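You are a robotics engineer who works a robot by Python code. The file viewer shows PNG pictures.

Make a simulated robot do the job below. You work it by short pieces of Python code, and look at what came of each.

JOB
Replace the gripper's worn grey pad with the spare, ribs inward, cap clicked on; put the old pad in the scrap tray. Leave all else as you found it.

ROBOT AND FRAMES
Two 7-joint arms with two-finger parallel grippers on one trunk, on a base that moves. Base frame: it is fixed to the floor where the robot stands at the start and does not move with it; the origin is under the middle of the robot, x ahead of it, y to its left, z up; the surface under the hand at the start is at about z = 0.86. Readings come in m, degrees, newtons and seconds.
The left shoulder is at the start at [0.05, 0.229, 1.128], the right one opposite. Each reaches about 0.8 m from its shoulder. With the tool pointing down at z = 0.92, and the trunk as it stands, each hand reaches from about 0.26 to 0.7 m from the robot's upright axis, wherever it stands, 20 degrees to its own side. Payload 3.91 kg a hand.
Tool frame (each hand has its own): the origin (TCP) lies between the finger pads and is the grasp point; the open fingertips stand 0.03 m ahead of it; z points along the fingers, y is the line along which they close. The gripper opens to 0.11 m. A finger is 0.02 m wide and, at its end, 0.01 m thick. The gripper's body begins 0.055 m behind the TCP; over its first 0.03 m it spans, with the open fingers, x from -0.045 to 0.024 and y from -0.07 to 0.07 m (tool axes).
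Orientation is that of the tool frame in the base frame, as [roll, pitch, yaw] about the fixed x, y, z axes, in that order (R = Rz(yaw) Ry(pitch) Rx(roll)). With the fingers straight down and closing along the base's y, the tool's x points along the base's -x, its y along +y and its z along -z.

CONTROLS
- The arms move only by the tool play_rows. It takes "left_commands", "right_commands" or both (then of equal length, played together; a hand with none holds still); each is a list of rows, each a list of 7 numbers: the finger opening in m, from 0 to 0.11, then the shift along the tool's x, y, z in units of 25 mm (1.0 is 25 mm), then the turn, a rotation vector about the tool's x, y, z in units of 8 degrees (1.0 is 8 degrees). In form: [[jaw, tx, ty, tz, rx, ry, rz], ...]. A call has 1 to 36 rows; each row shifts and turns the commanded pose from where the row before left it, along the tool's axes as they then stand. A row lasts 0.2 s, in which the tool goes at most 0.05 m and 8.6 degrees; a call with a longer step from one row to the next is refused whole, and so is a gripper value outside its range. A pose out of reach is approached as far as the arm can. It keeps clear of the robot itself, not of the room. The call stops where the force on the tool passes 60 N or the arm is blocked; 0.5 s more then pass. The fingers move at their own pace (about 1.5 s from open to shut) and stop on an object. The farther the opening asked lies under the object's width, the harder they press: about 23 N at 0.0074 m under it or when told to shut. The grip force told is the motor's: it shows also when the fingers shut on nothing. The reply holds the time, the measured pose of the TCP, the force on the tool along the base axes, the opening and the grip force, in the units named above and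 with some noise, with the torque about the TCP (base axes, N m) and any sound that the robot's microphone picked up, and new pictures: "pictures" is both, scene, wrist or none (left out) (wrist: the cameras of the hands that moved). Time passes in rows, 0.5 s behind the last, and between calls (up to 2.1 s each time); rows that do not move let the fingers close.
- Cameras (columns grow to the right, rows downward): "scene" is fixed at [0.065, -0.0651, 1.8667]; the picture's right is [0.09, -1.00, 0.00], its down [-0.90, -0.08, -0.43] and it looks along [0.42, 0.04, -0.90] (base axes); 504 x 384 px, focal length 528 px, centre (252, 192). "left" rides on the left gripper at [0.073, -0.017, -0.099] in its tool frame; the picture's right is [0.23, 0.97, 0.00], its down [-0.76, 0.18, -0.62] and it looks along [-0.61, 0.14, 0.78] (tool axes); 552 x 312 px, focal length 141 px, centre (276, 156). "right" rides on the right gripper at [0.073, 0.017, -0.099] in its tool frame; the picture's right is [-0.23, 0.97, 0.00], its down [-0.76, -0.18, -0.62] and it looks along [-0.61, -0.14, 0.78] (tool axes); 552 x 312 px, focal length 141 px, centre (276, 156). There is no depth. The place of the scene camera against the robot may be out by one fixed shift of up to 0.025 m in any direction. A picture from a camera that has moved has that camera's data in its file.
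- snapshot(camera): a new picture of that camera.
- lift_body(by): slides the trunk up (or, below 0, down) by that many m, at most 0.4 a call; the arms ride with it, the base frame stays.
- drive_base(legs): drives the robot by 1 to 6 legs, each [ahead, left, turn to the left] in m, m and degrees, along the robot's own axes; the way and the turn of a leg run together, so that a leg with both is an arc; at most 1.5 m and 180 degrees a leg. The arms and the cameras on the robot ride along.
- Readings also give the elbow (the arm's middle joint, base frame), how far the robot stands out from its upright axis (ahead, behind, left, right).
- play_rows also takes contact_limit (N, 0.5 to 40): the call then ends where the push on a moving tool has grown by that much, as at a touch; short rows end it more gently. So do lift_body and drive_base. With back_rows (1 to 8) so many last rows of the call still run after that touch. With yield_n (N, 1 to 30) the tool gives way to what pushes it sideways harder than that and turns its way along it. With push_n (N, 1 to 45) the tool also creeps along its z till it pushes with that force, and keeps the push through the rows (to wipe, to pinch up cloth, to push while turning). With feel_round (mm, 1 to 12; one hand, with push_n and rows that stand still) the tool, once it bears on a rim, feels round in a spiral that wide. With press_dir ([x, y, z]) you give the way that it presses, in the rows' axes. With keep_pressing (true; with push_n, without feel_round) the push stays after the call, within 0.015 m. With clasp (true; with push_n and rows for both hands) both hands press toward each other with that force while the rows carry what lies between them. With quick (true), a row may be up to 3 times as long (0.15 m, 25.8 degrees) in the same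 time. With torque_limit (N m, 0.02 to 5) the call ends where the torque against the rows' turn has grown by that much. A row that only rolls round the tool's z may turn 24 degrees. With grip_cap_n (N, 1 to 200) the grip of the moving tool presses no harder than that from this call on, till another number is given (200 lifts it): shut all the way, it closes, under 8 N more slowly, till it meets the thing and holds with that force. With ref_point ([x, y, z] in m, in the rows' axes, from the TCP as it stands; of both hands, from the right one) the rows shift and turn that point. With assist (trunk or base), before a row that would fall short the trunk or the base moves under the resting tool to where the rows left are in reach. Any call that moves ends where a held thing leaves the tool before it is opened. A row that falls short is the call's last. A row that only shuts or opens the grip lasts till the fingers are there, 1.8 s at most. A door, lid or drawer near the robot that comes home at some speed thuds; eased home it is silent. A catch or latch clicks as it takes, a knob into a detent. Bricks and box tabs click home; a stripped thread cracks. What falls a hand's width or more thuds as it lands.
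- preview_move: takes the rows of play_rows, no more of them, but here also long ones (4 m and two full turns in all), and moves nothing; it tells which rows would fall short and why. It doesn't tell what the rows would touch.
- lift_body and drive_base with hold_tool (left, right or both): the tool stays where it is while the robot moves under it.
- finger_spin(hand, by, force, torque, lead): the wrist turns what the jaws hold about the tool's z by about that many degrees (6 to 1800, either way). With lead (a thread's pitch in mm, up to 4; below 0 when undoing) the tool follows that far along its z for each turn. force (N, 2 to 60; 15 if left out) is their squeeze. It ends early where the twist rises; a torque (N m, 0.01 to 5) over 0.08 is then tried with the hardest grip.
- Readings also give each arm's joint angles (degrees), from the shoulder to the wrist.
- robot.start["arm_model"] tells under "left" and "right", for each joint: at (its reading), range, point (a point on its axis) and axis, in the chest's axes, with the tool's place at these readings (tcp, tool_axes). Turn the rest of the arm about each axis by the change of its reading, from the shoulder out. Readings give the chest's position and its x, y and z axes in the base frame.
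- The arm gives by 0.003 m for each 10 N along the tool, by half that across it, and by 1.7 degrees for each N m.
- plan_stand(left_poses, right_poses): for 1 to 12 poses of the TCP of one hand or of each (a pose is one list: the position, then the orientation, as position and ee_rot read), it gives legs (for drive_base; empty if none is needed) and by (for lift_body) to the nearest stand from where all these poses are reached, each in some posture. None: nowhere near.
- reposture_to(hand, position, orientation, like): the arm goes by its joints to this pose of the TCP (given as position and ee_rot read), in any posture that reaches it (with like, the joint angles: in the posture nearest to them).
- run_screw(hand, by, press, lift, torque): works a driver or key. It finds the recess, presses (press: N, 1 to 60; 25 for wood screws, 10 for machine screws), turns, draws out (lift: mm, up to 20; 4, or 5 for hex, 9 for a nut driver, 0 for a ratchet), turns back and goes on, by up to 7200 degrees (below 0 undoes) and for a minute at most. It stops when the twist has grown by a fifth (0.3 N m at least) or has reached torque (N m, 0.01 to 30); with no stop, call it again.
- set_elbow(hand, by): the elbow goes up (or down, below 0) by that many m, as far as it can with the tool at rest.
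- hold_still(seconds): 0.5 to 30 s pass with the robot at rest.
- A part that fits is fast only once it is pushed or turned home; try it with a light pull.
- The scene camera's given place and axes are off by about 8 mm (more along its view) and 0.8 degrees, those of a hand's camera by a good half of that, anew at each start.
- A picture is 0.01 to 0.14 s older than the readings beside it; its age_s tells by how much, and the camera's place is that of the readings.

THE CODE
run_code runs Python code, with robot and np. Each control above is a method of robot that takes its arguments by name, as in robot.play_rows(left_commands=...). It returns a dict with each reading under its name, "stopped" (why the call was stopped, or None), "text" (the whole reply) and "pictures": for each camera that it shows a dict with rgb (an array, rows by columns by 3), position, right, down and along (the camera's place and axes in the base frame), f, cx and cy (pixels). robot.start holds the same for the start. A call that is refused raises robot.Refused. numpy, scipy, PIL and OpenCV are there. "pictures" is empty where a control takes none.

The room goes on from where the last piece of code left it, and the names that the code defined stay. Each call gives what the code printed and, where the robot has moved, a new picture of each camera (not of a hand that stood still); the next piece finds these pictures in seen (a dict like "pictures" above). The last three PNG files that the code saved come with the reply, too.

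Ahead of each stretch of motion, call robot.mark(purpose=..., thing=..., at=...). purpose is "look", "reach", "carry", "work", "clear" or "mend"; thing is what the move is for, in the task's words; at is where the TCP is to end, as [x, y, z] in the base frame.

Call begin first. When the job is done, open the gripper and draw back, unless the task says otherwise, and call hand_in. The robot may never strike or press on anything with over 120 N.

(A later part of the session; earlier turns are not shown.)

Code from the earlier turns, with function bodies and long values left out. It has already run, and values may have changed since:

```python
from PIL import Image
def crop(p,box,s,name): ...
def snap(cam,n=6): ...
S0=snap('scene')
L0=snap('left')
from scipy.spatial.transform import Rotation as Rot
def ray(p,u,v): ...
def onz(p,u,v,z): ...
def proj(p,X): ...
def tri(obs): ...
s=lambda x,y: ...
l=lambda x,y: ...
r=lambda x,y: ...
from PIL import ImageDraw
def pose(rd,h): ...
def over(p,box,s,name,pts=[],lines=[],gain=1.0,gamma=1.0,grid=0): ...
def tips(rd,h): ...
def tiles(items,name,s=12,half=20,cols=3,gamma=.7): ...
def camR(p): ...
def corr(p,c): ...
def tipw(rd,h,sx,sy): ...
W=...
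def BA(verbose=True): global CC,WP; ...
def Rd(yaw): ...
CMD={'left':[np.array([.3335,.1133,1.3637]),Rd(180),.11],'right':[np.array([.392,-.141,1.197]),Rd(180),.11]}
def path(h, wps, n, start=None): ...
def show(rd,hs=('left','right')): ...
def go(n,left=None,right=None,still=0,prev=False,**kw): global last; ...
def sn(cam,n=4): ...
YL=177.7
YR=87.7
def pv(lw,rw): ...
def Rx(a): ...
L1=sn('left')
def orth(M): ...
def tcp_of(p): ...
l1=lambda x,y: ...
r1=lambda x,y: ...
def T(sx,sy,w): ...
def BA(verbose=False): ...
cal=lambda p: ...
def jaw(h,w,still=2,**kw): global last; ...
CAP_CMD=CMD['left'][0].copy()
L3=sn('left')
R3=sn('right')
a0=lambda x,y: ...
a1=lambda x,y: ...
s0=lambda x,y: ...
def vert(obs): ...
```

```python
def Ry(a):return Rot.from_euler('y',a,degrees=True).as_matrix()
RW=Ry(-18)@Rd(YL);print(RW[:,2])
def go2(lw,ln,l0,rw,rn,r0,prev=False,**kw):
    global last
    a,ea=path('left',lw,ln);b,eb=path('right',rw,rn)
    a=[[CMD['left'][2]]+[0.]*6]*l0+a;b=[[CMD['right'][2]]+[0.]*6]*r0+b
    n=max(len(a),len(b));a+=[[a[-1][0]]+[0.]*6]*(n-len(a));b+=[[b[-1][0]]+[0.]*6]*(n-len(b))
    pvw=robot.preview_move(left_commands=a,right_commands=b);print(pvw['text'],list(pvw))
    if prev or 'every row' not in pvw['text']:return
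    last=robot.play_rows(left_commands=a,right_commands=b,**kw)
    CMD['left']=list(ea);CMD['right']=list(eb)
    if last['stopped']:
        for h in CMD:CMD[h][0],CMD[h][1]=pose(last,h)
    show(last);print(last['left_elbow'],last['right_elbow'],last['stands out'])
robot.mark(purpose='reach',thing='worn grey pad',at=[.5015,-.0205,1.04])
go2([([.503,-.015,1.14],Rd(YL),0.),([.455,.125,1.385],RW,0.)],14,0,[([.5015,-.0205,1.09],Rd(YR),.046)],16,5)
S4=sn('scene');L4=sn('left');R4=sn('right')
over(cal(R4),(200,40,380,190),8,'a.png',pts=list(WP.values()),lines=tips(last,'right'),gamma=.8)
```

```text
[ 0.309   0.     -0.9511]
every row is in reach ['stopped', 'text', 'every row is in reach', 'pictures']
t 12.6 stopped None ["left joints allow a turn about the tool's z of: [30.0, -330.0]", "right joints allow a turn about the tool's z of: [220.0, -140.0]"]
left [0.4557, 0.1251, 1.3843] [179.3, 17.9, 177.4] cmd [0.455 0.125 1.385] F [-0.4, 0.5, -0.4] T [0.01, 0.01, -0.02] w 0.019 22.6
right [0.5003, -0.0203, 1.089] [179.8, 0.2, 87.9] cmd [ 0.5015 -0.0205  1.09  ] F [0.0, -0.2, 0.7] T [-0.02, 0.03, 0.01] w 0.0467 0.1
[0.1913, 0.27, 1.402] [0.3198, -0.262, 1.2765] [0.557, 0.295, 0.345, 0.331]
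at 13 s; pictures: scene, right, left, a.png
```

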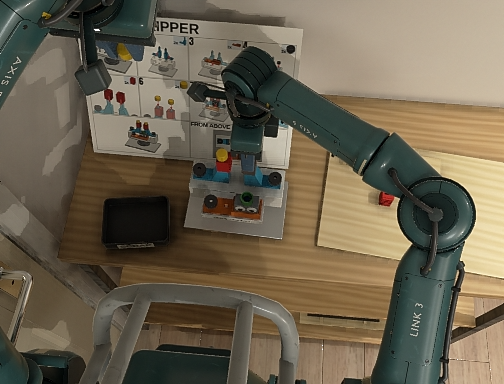

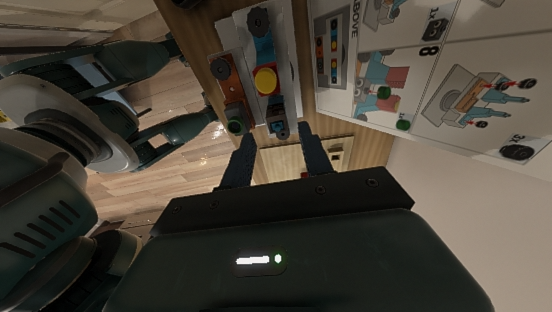

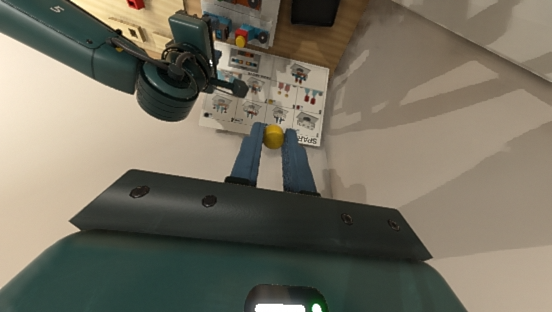

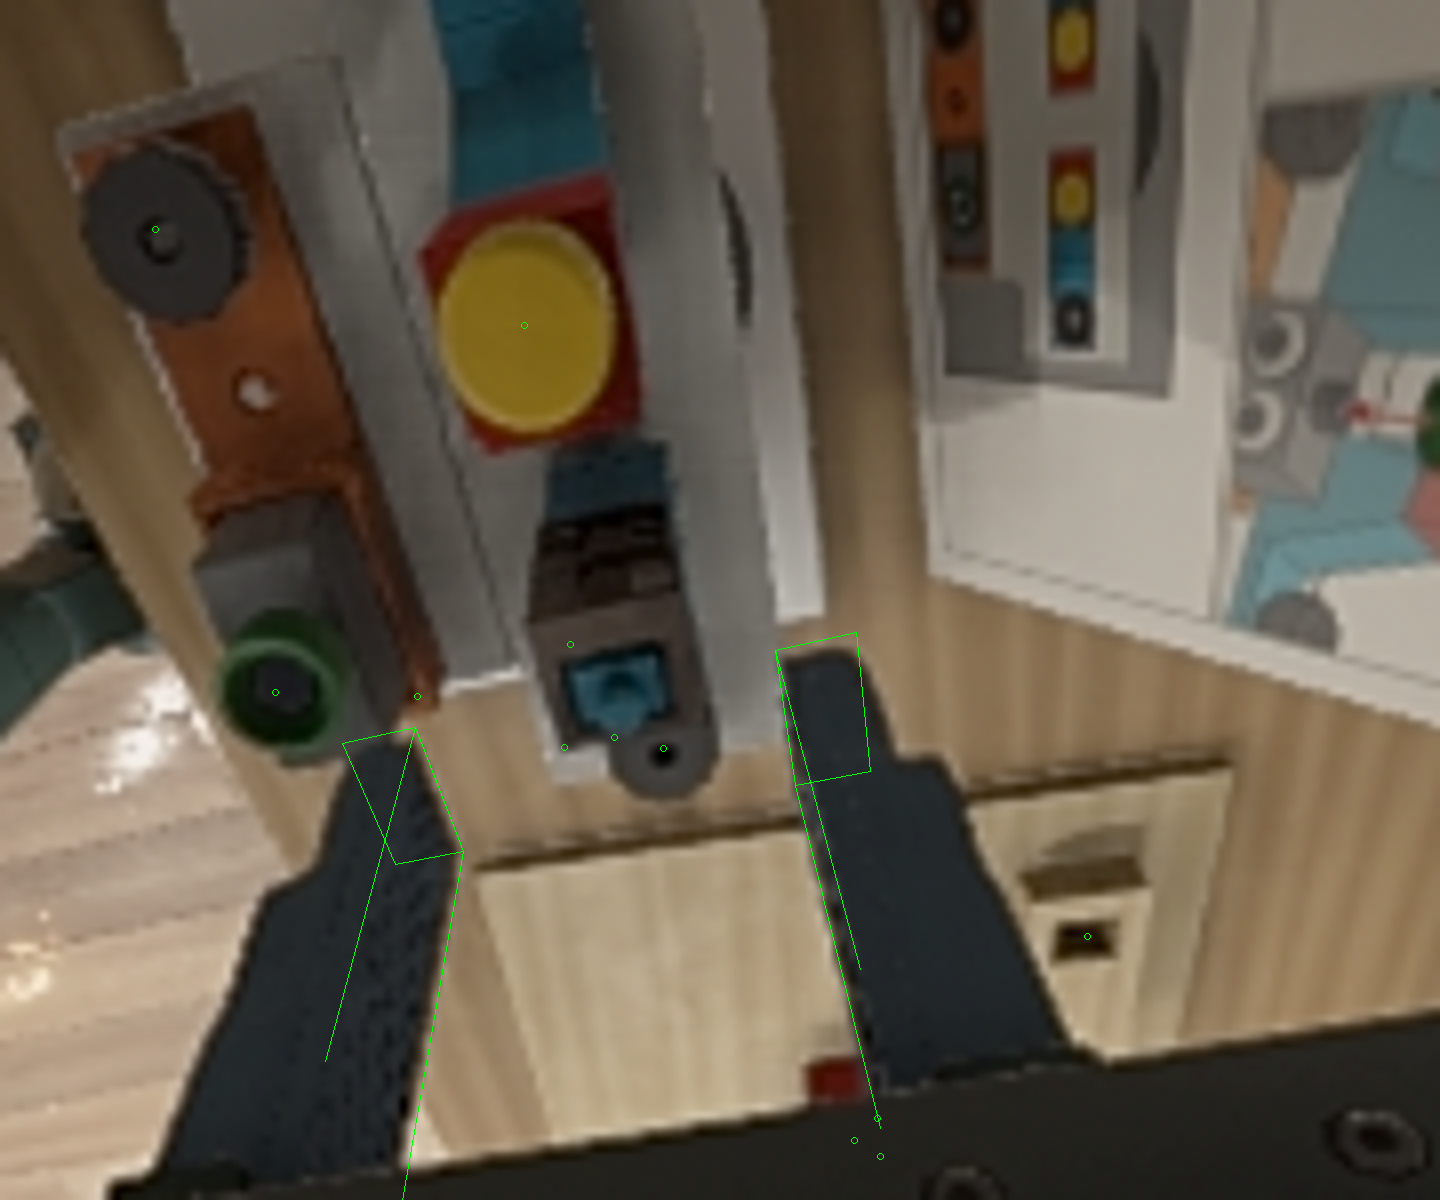

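```python
r4=lambda x,y:(R4,200+x/8,40+y/8);r3=lambda x,y:(R3,330+x/7,20+y/7);l3=lambda x,y:(L3,220+x/10,80+y/10)
W['capL']+=[r4(525,333),l3(1010,588)];W['knobF']+=[r4(157,240)];W['green']+=[r4(277,700)];W['knobR']+=[r4(663,755),r3(331,437),l3(226,178)];W['hole']+=[r4(1085,938)]
W['gBF']+=[r3(598,331),l3(503,207)];W['gTF']+=[r3(757,350),l3(482,308),r4(558,752)];W['knobL']+=[r3(1125,155)];W['pFR']+=[r3(23,92)]
W['boreFI']=[r4(560,660),r3(848,350),l3(617,360)]
W['boreFO']=[r4(572,736),r3(763,376),l3(503,340)]
W['redFO']=[r4(417,252),l3(1101,443),r3(1281,177),l1(1015,668)]
BA()
over(cal(R4),(255,95,300,145),24,'a.png',gamma=.6,pts=[WP[k] for k in('boreFI','boreFO','gTF')])
for x,y in[(560,660),(668,643),(672,718),(572,736),(617,690)]:print(onz(cal(R4),*r4(x,y)[1:],1.0345))
for x,y in[(417,252),(612,207),(643,425),(485,457)]:print(onz(cal(R4),*r4(x,y)[1:],1.0345))
```

```text
{'scene': array([-0.0063,  0.0082,  0.0047, -0.0059,  0.0045, -0.0004]), 'left': array([ 0.003 , -0.0006,  0.0121,  0.0037, -0.0006, -0.0028]), 'right': array([-0.0001, -0.0009, -0.0017, -0.0062, -0.    ,  0.0015])} [ 0.0237 -0.0627  0.0245  0.0447 -0.0285 -0.0001] rms 0.5728809701149343
capR [ 0.5003 -0.0232  1.0501] [0.002  0.0005 0.004 ] [0.4, 0.1, 0.2]
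capL [0.5042 0.0287 1.0471] [0.0005 0.0005 0.0014] [0.2, 0.3, 0.4, 0.7, 0.1, 0.7]
green [ 0.4402 -0.0212  1.01  ] [0.0005 0.0005 0.0015] [0.6, 0.4, 0.5, 0.1, 0.2]
knobL [0.5049 0.0738 0.9796] [0.0008 0.001  0.0016] [0.3, 0.1, 0.3, 0.4, 0.2, 0.1]
knobF [0.4429 0.0452 0.9763] [0.0006 0.0006 0.0016] [0.1, 0.2, 0.1, 0.1, 0.1]
knobR [ 0.4998 -0.0687  0.9774] [0.0006 0.0005 0.0014] [0.2, 0.2, 0.4, 0.1, 0.1, 0.1, 0.1, 0.3]
pFR [ 0.4198 -0.0923  0.8684] [0.0008 0.0007 0.002 ] [0.2, 0.5, 0.7, 0.1, 0.1, 0.1]
pFL [0.4285 0.1051 0.8696] [0.0011 0.0012 0.0028] [0.2, 0.3, 0.3, 0.4]
spare [ 0.5237 -0.298   0.9037] [0.0011 0.0013 0.0023] [0.1, 0.1, 0.0, 0.1]
gBF [ 0.4905 -0.0309  0.9986] [0.0006 0.0005 0.0014] [0.0, 0.1, 0.3, 0.1, 0.0]
gTF [ 0.4895 -0.0313  1.0345] [0.0005 0.0005 0.0012] [1.4, 0.5, 0.9, 0.6, 0.2]
sp1 [ 0.5338 -0.2872  0.9038] [0.0012 0.0013 0.0024] [0.2, 0.1, 0.2]
sp2 [ 0.5321 -0.3105  0.9032] [0.0012 0.0014 0.0024] [0.1, 0.1, 0.0]
hole [ 0.6163 -0.2326  0.8864] [0.0014 0.0013 0.0026] [0.1, 0.1, 0.2, 0.2]
boreFI [ 0.4941 -0.0167  1.0334] [0.0006 0.0005 0.0013] [0.1, 0.7, 0.7]
boreFO [ 0.4931 -0.0293  1.034 ] [0.0006 0.0005 0.0012] [0.6, 0.5, 0.2]
redFO [0.4928 0.0383 1.0339] [0.0005 0.0005 0.0013] [0.2, 0.4, 0.0, 0.4]
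[ 0.4943 -0.0162  1.0345]
[ 0.5103 -0.0178  1.0345]
[ 0.5081 -0.0299  1.0345]
[ 0.4924 -0.0289  1.0345]
[ 0.5012 -0.0231  1.0345]
[0.4931 0.0382 1.0345]
[0.5165 0.0365 1.0345]
[0.5141 0.0124 1.0345]
[0.4931 0.014  1.0345]
at 13 s; pictures: a.png
```

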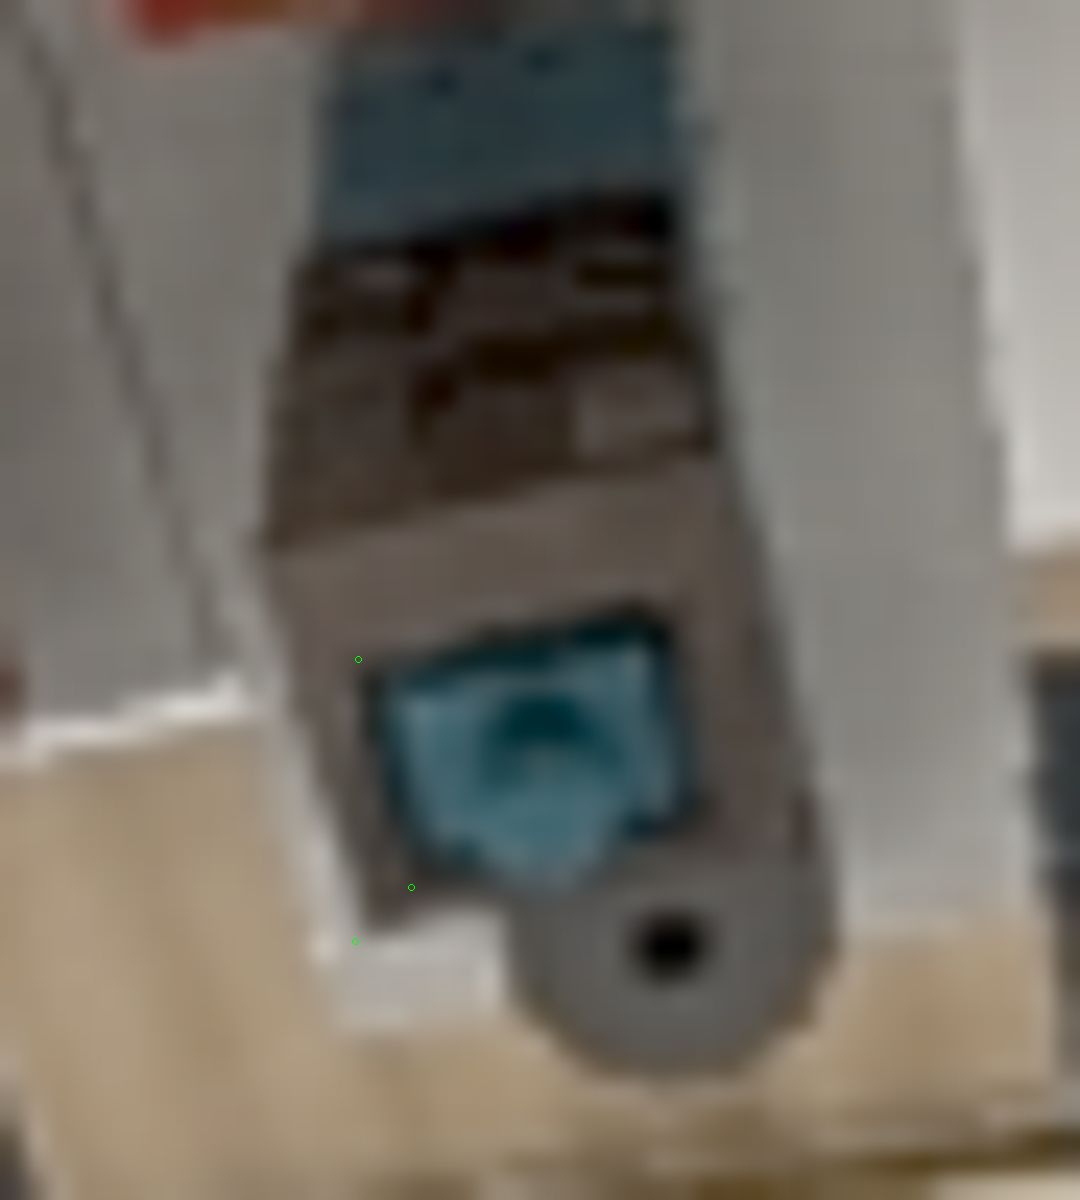

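```python
robot.mark(purpose='reach',thing='worn grey pad',at=[.5015,-.021,1.04])
go(6,right=[([.5018,-.021,1.040],Rd(YR),.034)])
R5a=sn('right')
jaw('right',0.0)
R5=sn('right');S5=sn('scene')
print(tcp_of(R5a)[0],tcp_of(R5)[0])
over(cal(R5),(235,100,320,185),14,'a.png',gamma=.6)
```

```text
t 14.1 stopped None ["right joints allow a turn about the tool's z of: [220.0, -140.0]"]
right [0.5003, -0.0212, 1.0391] [-179.8, -0.2, 87.5] cmd [ 0.5018 -0.021   1.04  ] F [-0.7, -0.8, 0.2] T [-0.02, 0.03, -0.02] w 0.0347 0.1
t 15.3 stopped None ["right joints allow a turn about the tool's z of: [220.0, -140.0]"]
right [0.5008, -0.0213, 1.039] [-179.9, -0.2, 87.5] cmd [ 0.5018 -0.021   1.04  ] F [2.4, -0.6, -0.2] T [-0.03, -0.04, -0.02] w 0.0236 23.1
[ 0.5015 -0.0207  1.04  ] [ 0.5021 -0.0208  1.0399]
at 15 s; pictures: scene, right, a.png
```

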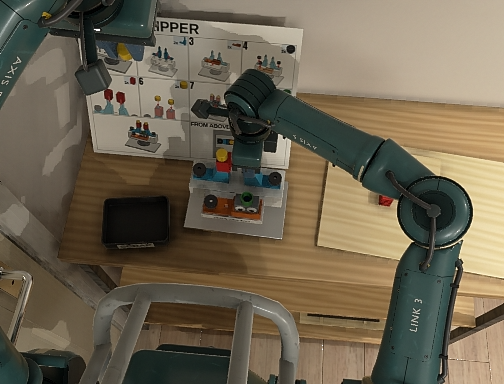

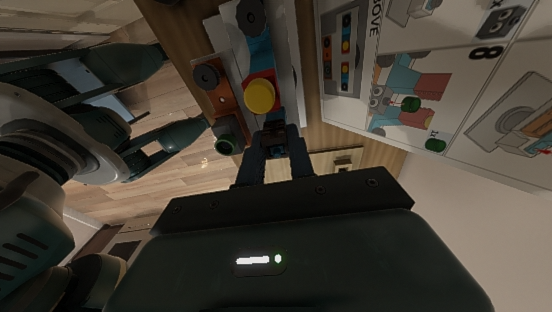

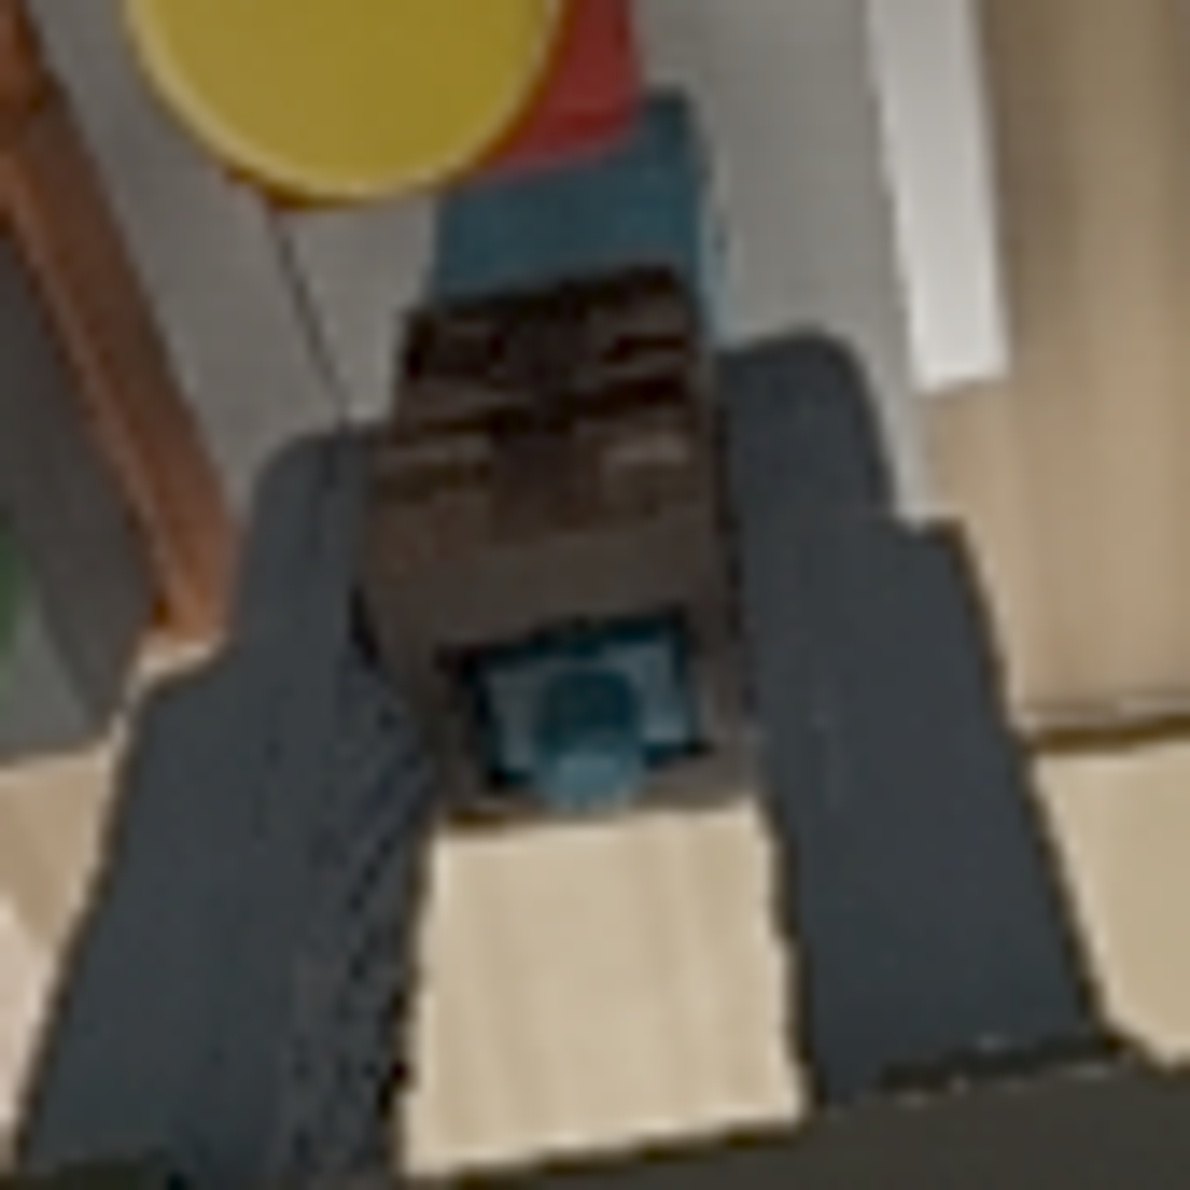

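```python
PAD_CMD=np.array([.5030,-.0212,1.040])
robot.mark(purpose='work',thing='worn grey pad',at=[.503,-.021,1.096])
go(11,right=[(PAD_CMD+[0,0,.003],Rd(YR),0.),(PAD_CMD+[0,0,.056],Rd(YR),0.)],contact_limit=20)
R6=sn('right');S6=sn('scene');L6=sn('left')
over(cal(R6),(235,80,320,185),12,'a.png',gamma=.6)
RT=Rx(17)@Rd(YR)
toTray=[([.478,.005,1.110],Rx(2)@Rd(YR),0.),([.445,.09,1.09],Rx(12)@Rd(YR),0.),([.43,.185,1.02],RT,0.),([.428,.198,.925],RT,0.)]
go(16,right=toTray+[([.428,.198,.9],RT,0.)],prev=True)
```

```text
t 18.4 stopped None ["right joints allow a turn about the tool's z of: [220.0, -140.0]"]
right [0.5035, -0.0218, 1.0963] [-179.8, -0.2, 87.5] cmd [ 0.503  -0.0212  1.096 ] F [-0.3, -0.5, 0.5] T [0.01, 0.0, 0.0] w 0.0236 23.1
every row is in reach
at 18 s; pictures: scene, right, a.png
```

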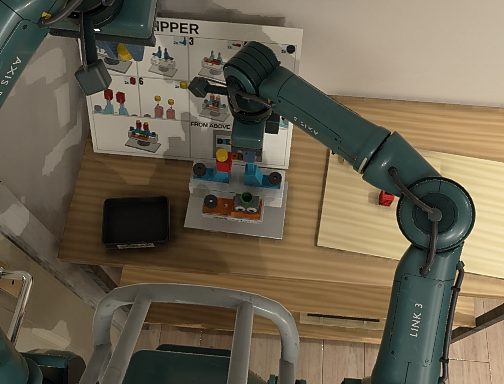

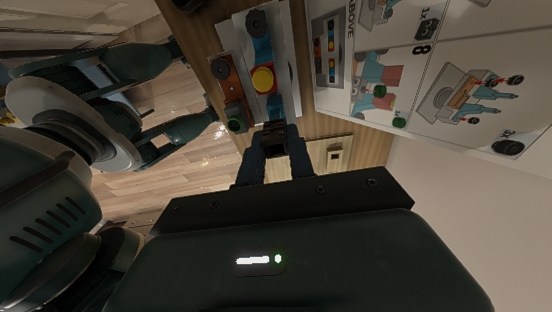

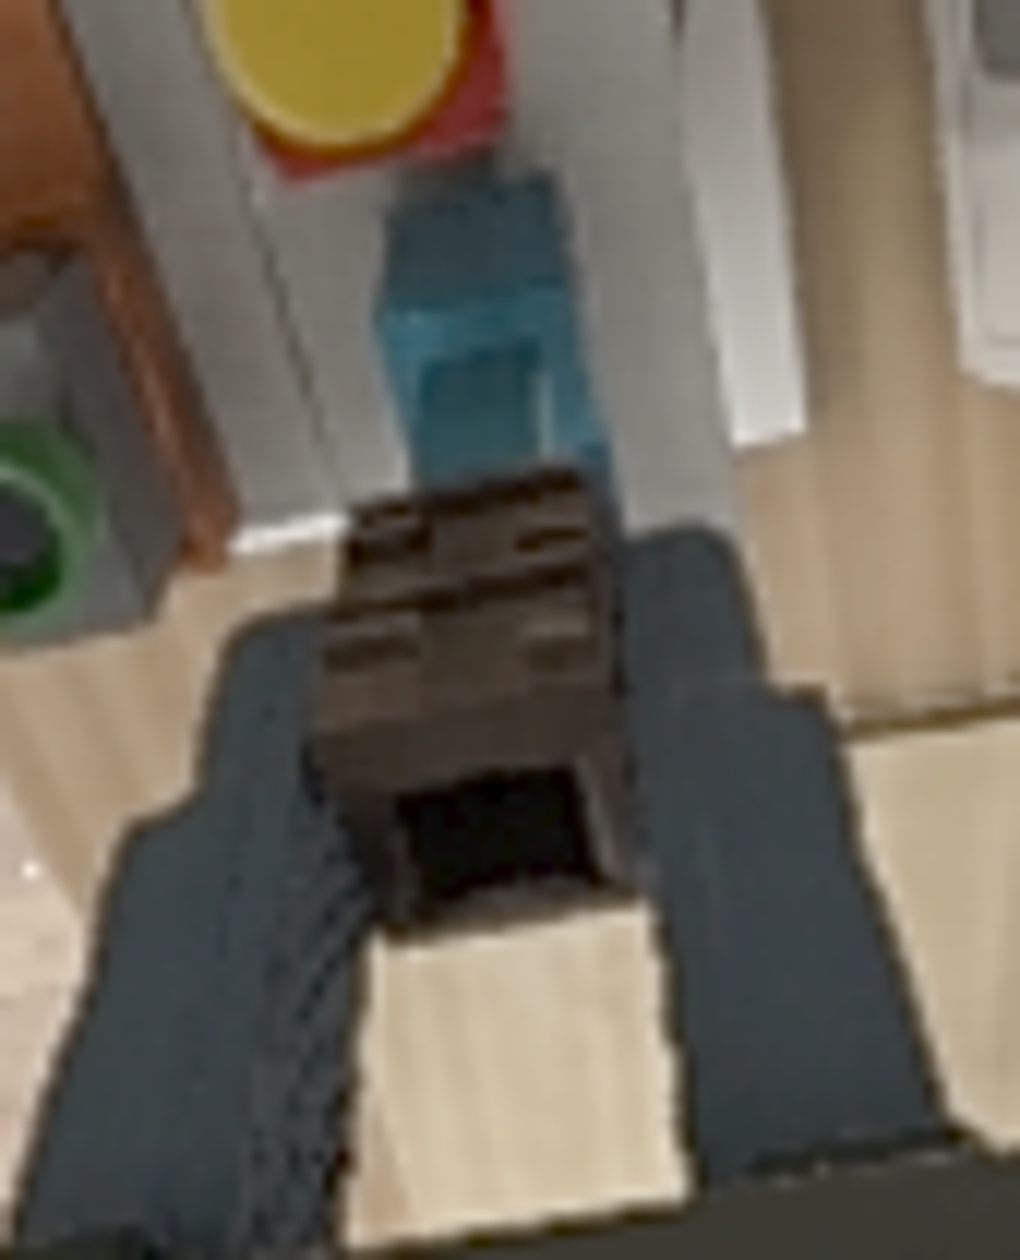

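```python
robot.mark(purpose='carry',thing='old pad',at=[.428,.198,.906])
go(16,right=toTray)
if not last['stopped']:
    go(5,right=[([.428,.198,.902],RT,0.)],contact_limit=2.5)
print(last['right_elbow'],last['chest position'],last['robot x, y, heading'])
R7=sn('right');S7=sn('scene')
over(cal(R7),(176,40,376,200),6,'a.png',gamma=.6)
over(cal(S7),(60,100,300,280),5,'b.png',gamma=.7)
```

```text
t 21.9 stopped None ["right joints allow a turn about the tool's z of: [150.0, -160.0]"]
right [0.4287, 0.1971, 0.925] [-179.7, -16.9, 87.8] cmd [0.428 0.198 0.925] F [0.4, -0.6, -0.2] T [-0.01, -0.02, -0.01] w 0.0236 22.8
t 23.7 stopped stopped in row 5 (right hand): the force on the tool changed by as much as was asked; the commanded pose now lies on the row's line, as far along as the tool got ["right joints allow a turn about the tool's z of: [200.0, -160.0]", "stopped in row 5 (right hand): the force on the tool changed by as much as was asked; the commanded pose now lies on the row's line, as far along as the tool got"]
right [0.429, 0.1974, 0.9064] [-179.7, -16.9, 87.8] cmd [0.429  0.1974 0.9064] F [-0.4, -0.3, 0.4] T [-0.01, 0.0, -0.02] w 0.0236 23.1
[0.3422, -0.131, 1.1772] [-0.0005, 0.0008, 1.1273] [0.0009, 0.0023, -0.1]
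at 24 s; pictures: scene, right, a.png, b.png
```

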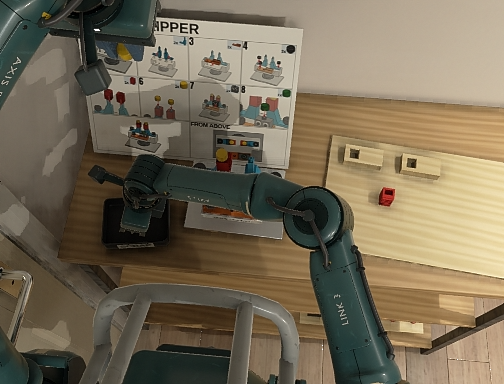

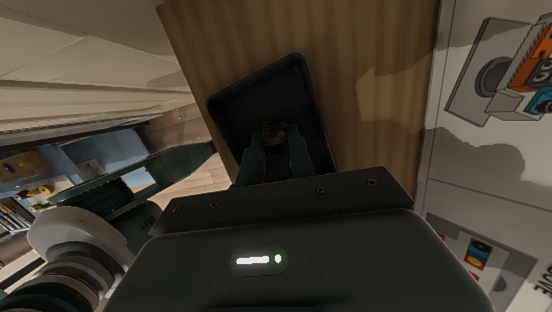

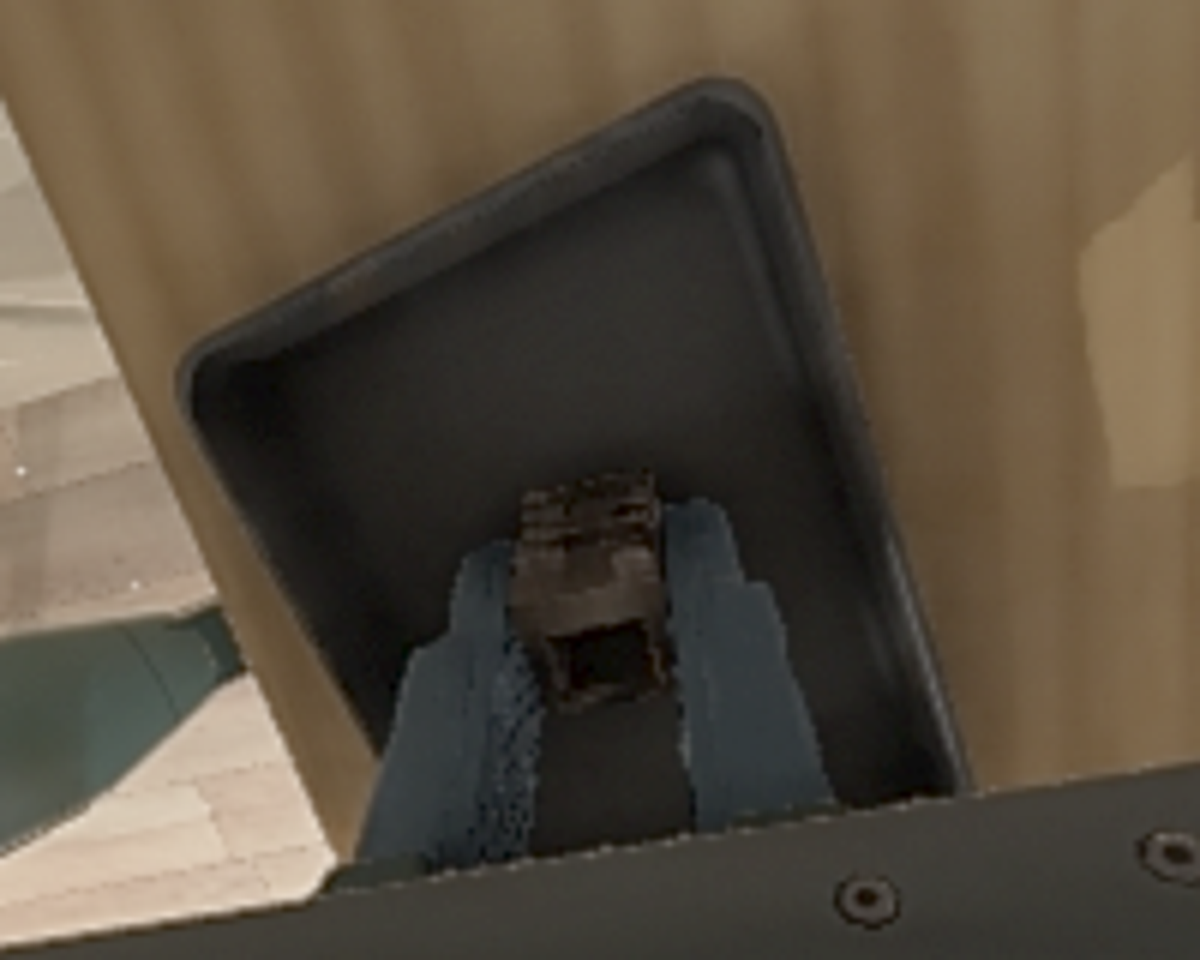

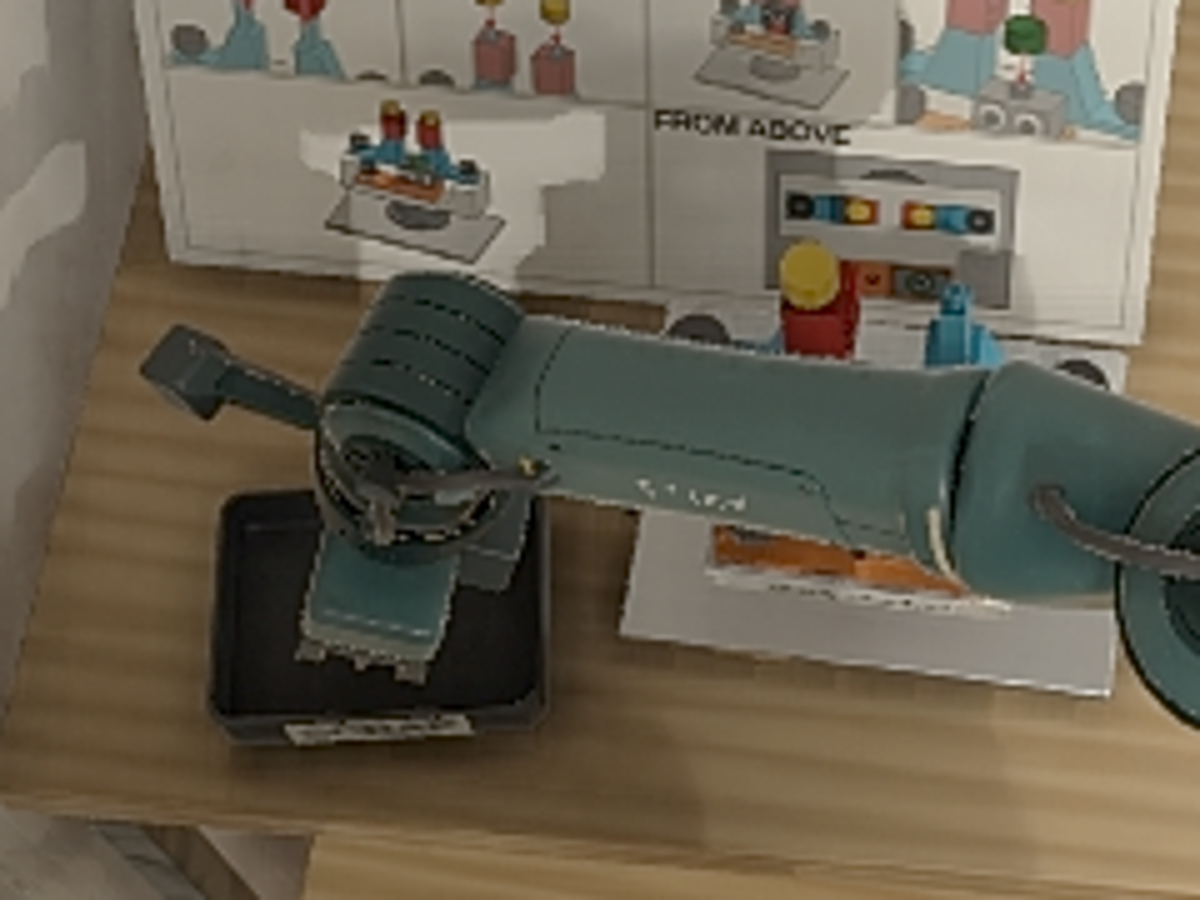

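```python
CMD['right'][0]=np.array([.428,.198,.9064])
robot.mark(purpose='clear',thing='old pad',at=[.43,.185,1.02])
jaw('right',.044,still=0)
YS=176.
toSp=[([.428,.19,.96],RT,.044),([.43,.175,1.035],RT,.044),([.445,.09,1.098],Rx(12)@Rd(95),.044),([.468,-.04,1.115],Rd(120),.046),([.503,-.21,1.08],Rd(160),.046),([.521,-.293,1.0],Rd(YS),.046),([.522,-.298,.959],Rd(YS),.046)]
go(26,right=toSp,prev=True)
robot.mark(purpose='reach',thing='spare pad',at=[.522,-.298,.909])
go(26,right=toSp)
R8=sn('right');S8=sn('scene')
over(cal(R8),(245,95,310,155),18,'a.png',gamma=.8,pts=[WP[k] for k in('spare','sp1','sp2')])
over(cal(S8),(80,120,310,270),6,'b.png',gamma=.7)
```

```text
t 24.2 stopped None ["right joints allow a turn about the tool's z of: [200.0, -160.0]"]
right [0.429, 0.1973, 0.9064] [-179.7, -16.9, 87.8] cmd [0.428  0.198  0.9064] F [-0.8, -0.4, 0.2] T [-0.04, -0.01, 0.0] w 0.0436 0.1
every row is in reach
Traceback (most recent call last):
  File "code23", line 9, in <module>
    go(26,right=toSp)
    ~~^^^^^^^^^^^^^^^
  File "code7", line 29, in go
    last=robot.play_rows(**a,**kw)
Refused: row 16 steps farther than a row can; nothing moved
at 24 s; pictures: scene, right
```

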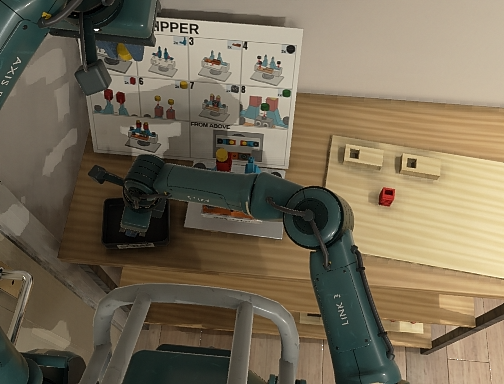

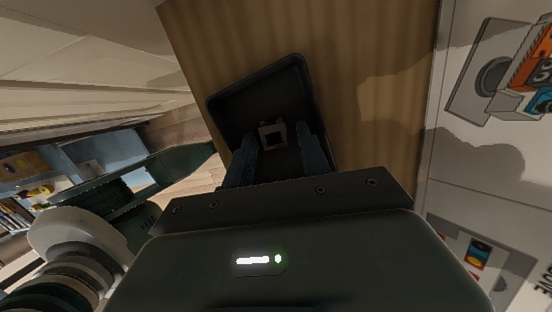

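```python
rows,_=path('right',toSp,30);rows=np.array(rows);print(np.linalg.norm(rows[:,1:4],axis=1).max()*25,np.linalg.norm(rows[:,4:],axis=1).max()*8)
go(30,right=toSp)
R8=sn('right');S8=sn('scene')
over(cal(R8),(245,95,310,155),18,'a.png',gamma=.8,pts=[WP[k] for k in('spare','sp1','sp2')])
over(cal(S8),(80,120,310,270),6,'b.png',gamma=.7)
print(last['right_elbow'],last['chest position'],last['stands out'])
```

```text
34.5016285788337 7.672353963250571
t 30.5 stopped None ["right joints allow a turn about the tool's z of: [320.0, -30.0]"]
right [0.5215, -0.2981, 0.9582] [180.0, -0.1, 175.7] cmd [ 0.522 -0.298  0.959] F [0.1, -0.5, -0.4] T [-0.03, 0.0, 0.0] w 0.0467 0.1
[0.2626, -0.4499, 1.1724] [-0.0004, 0.0008, 1.1271] [0.57, 0.295, 0.345, 0.518]
at 31 s; pictures: scene, right, a.png, b.png
```

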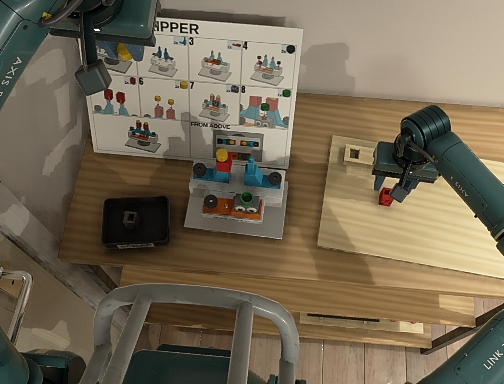

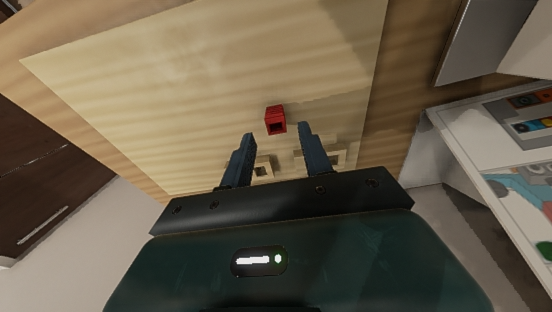

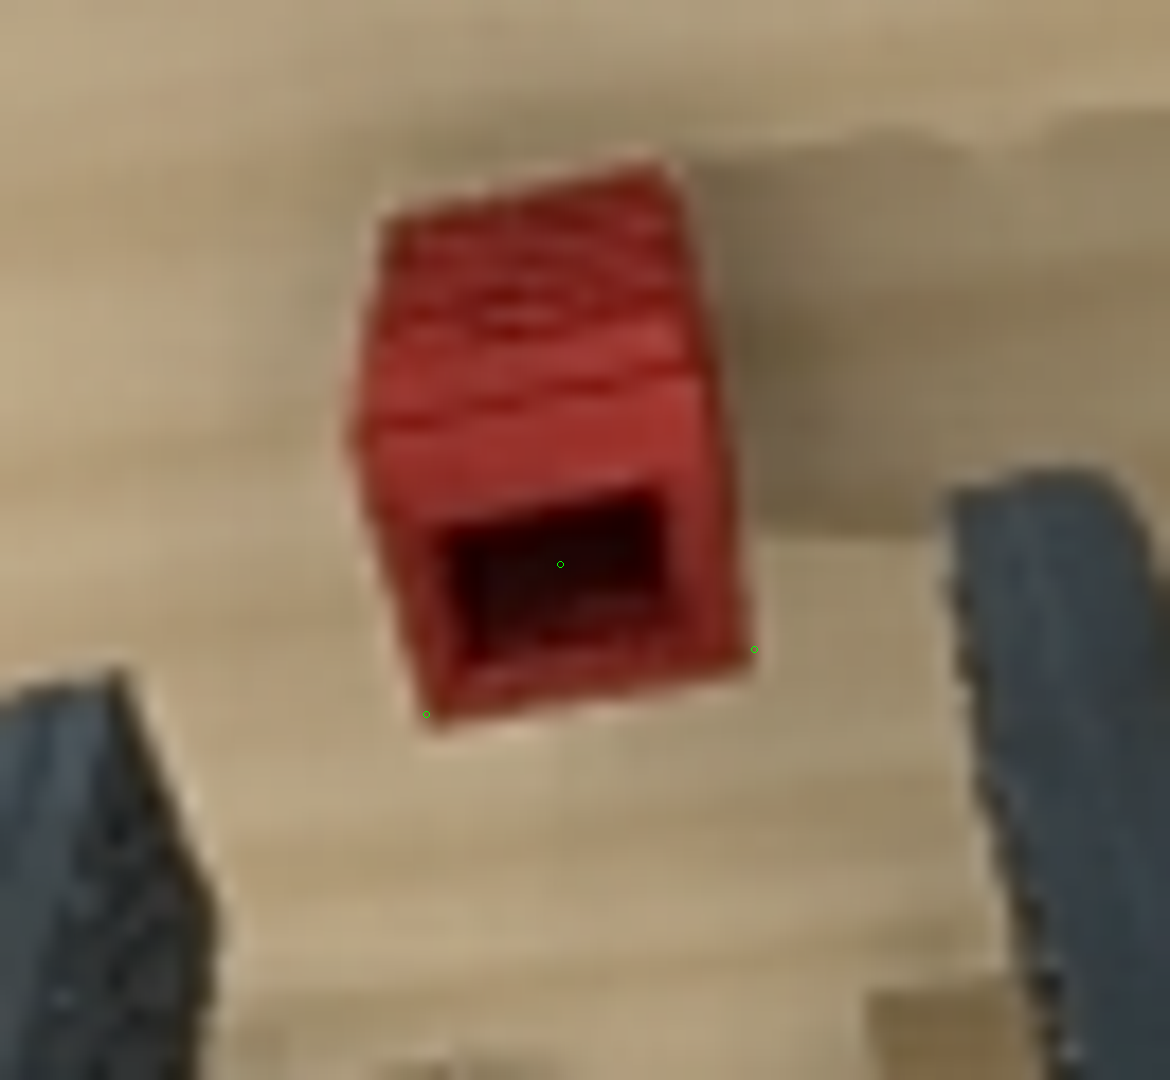

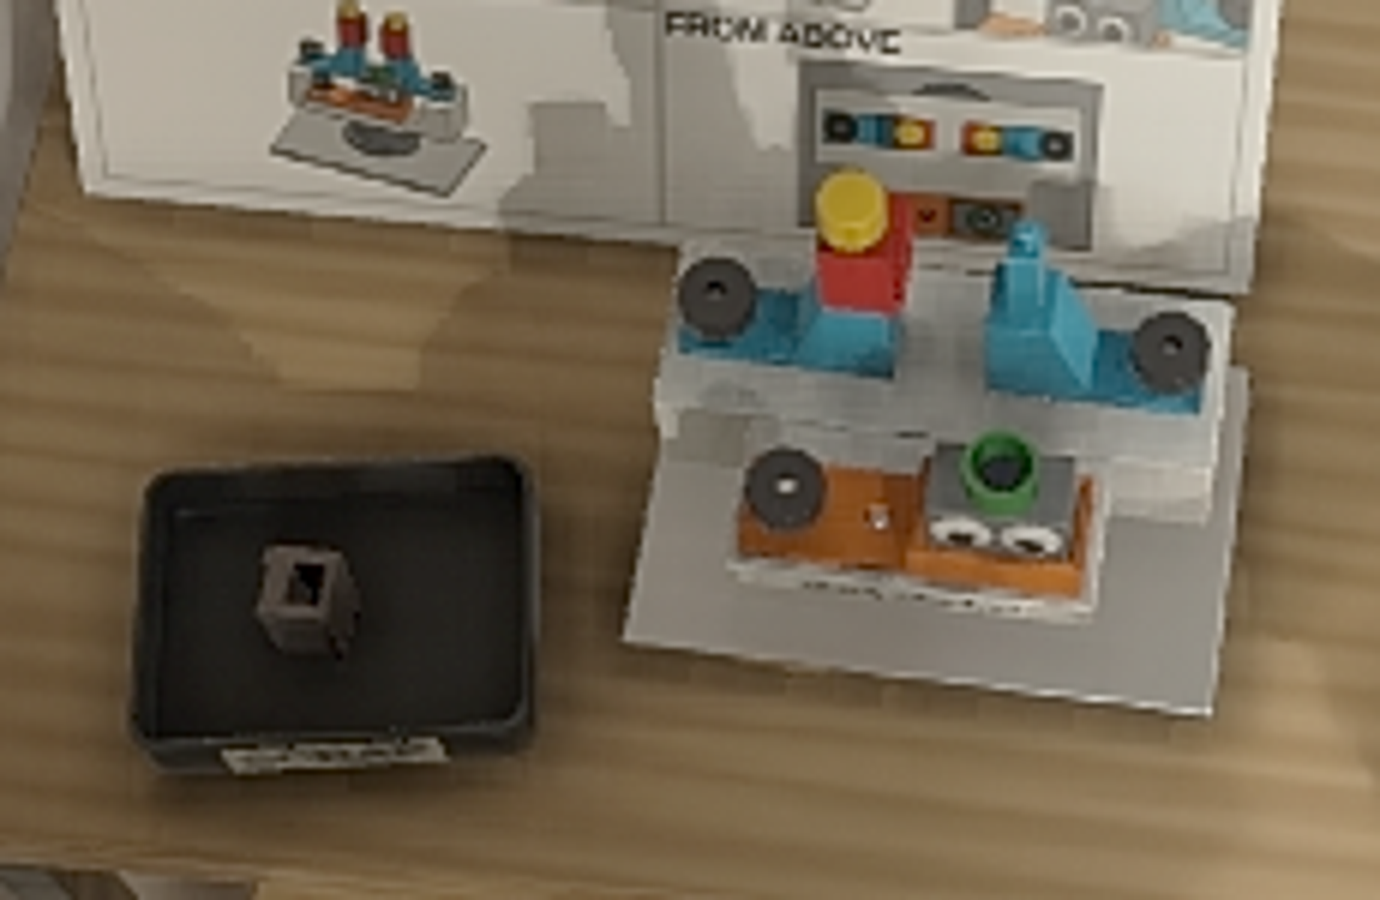

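```python
r8=lambda x,y:(R8,245+x/18,95+y/18)
W['spare']+=[r8(560,580)];W['sp1']+=[r8(756,668)];W['sp2']+=[r8(428,738)]
BA()
for z in(.902,.9035):
  print([onz(cal(R8),*r8(x,y)[1:],z) for x,y in[(432,533),(660,483),(683,632),(467,678),(350,442),(712,372),(756,668),(428,738)]])
print([onz(cal(R8),*r8(x,y)[1:],.868) for x,y in[(380,213),(667,155)]])
print(tcp_of(corr(R8,R8['dl']))[0])
```

```text
{'scene': array([-0.0065,  0.0091,  0.0047, -0.0048,  0.0049, -0.0017]), 'left': array([ 0.0031, -0.0008,  0.0121,  0.0025, -0.001 , -0.0037]), 'right': array([-0.0002, -0.0011, -0.0018, -0.0078,  0.0007,  0.0014])} [ 0.0239 -0.0627  0.0245  0.0446 -0.0278 -0.0001] rms 0.5689659261670641
capR [ 0.5003 -0.0233  1.0504] [0.002  0.0005 0.004 ] [0.5, 0.1, 0.2]
capL [0.5043 0.0287 1.0472] [0.0005 0.0005 0.0014] [0.2, 0.3, 0.4, 0.7, 0.1, 0.6]
green [ 0.4403 -0.0213  1.0101] [0.0005 0.0005 0.0015] [0.6, 0.4, 0.5, 0.1, 0.2]
knobL [0.5051 0.0737 0.9797] [0.0008 0.001  0.0016] [0.3, 0.1, 0.3, 0.4, 0.2, 0.1]
knobF [0.4431 0.0451 0.9764] [0.0006 0.0006 0.0016] [0.1, 0.2, 0.1, 0.1, 0.1]
knobR [ 0.5    -0.0688  0.9776] [0.0005 0.0005 0.0014] [0.2, 0.2, 0.4, 0.1, 0.1, 0.1, 0.1, 0.3]
pFR [ 0.4202 -0.0925  0.8686] [0.0007 0.0006 0.002 ] [0.2, 0.4, 0.7, 0.1, 0.1, 0.1]
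pFL [0.4288 0.1049 0.8695] [0.0011 0.0012 0.0027] [0.2, 0.3, 0.3, 0.3]
spare [ 0.5242 -0.2981  0.9041] [0.0009 0.0008 0.002 ] [0.1, 0.1, 0.0, 0.1, 0.0]
gBF [ 0.4906 -0.031   0.9987] [0.0005 0.0005 0.0014] [0.0, 0.1, 0.4, 0.2, 0.1]
gTF [ 0.4896 -0.0313  1.0346] [0.0005 0.0005 0.0012] [1.4, 0.5, 0.9, 0.6, 0.2]
sp1 [ 0.5343 -0.2872  0.9044] [0.001  0.0007 0.0019] [0.1, 0.1, 0.3, 0.1]
sp2 [ 0.5328 -0.3106  0.904 ] [0.001  0.0009 0.0021] [0.1, 0.2, 0.1, 0.2]
hole [ 0.6166 -0.2325  0.8872] [0.0014 0.0012 0.0025] [0.1, 0.1, 0.2, 0.2]
boreFI [ 0.4942 -0.0167  1.0335] [0.0006 0.0005 0.0013] [0.1, 0.7, 0.8]
boreFO [ 0.4932 -0.0293  1.0341] [0.0006 0.0005 0.0012] [0.6, 0.5, 0.2]
redFO [0.4929 0.0382 1.0339] [0.0005 0.0005 0.0013] [0.2, 0.4, 0.0, 0.4]
[array([ 0.5193, -0.3056,  0.902 ]), array([ 0.5204, -0.29  ,  0.902 ]), array([ 0.5315, -0.2915,  0.902 ]), array([ 0.5304, -0.3069,  0.902 ]), array([ 0.5115, -0.3086,  0.902 ]), array([ 0.5141, -0.2847,  0.902 ]), array([ 0.5358, -0.2874,  0.902 ]), array([ 0.5342, -0.3111,  0.902 ])]
[array([ 0.5186, -0.3053,  0.9035]), array([ 0.5197, -0.2898,  0.9035]), array([ 0.5307, -0.2914,  0.9035]), array([ 0.5296, -0.3066,  0.9035]), array([ 0.5109, -0.3083,  0.9035]), array([ 0.5134, -0.2846,  0.9035]), array([ 0.5349, -0.2873,  0.9035]), array([ 0.5333, -0.3108,  0.9035])]
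[array([ 0.5087, -0.3074,  0.868 ]), array([ 0.5111, -0.2856,  0.868 ])]
[ 0.5215 -0.2974  0.9587]
at 31 s; pictures: none, as the robot has not moved
```

```python
robot.mark(purpose='reach',thing='spare pad',at=[.5225,-.298,.909])
go(6,right=[([.5228,-.2984,.909],Rd(YS),.034)])
if not last['stopped']: jaw('right',0.0)
R9=sn('right')
def side(ps,box,s,name,gam):
    ims=[over(p,box,s,None,gamma=g) for p,g in zip(ps,gam)]
    out=Image.new('RGB',(sum(i.width for i in ims),ims[0].height));x=0
    for i in ims:
        d=ImageDraw.Draw(i)
        for k in range(box[0],box[2]):
            for j in range(box[1],box[3]):
                if k%5==0 and j%5==0:
                    X,Y=(k-box[0])*s,(j-box[1])*s;d.line([X-2,Y,X+2,Y],fill=(0,255,0));d.line([X,Y-2,X,Y+2],fill=(0,255,0))
        out.paste(i,(x,0));x+=i.width
    out.save(name)
side([R5,R6,R9],(255,110,295,165),13,'a.png',[.55,.55,.8])
```

```text
t 32.0 stopped None ["right joints allow a turn about the tool's z of: [310.0, -30.0]"]
right [0.5229, -0.2988, 0.9078] [180.0, 0.2, 176.0] cmd [ 0.5228 -0.2984  0.909 ] F [-0.2, -0.8, 0.0] T [0.03, -0.01, 0.01] w 0.0345 0.0
t 33.2 stopped None ["right joints allow a turn about the tool's z of: [310.0, -30.0]"]
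right [0.523, -0.2987, 0.9079] [180.0, 0.2, 176.0] cmd [ 0.5228 -0.2984  0.909 ] F [0.5, 1.1, -0.2] T [-0.01, 0.02, 0.04] w 0.0236 22.9
at 33 s; pictures: scene, right, a.png
```

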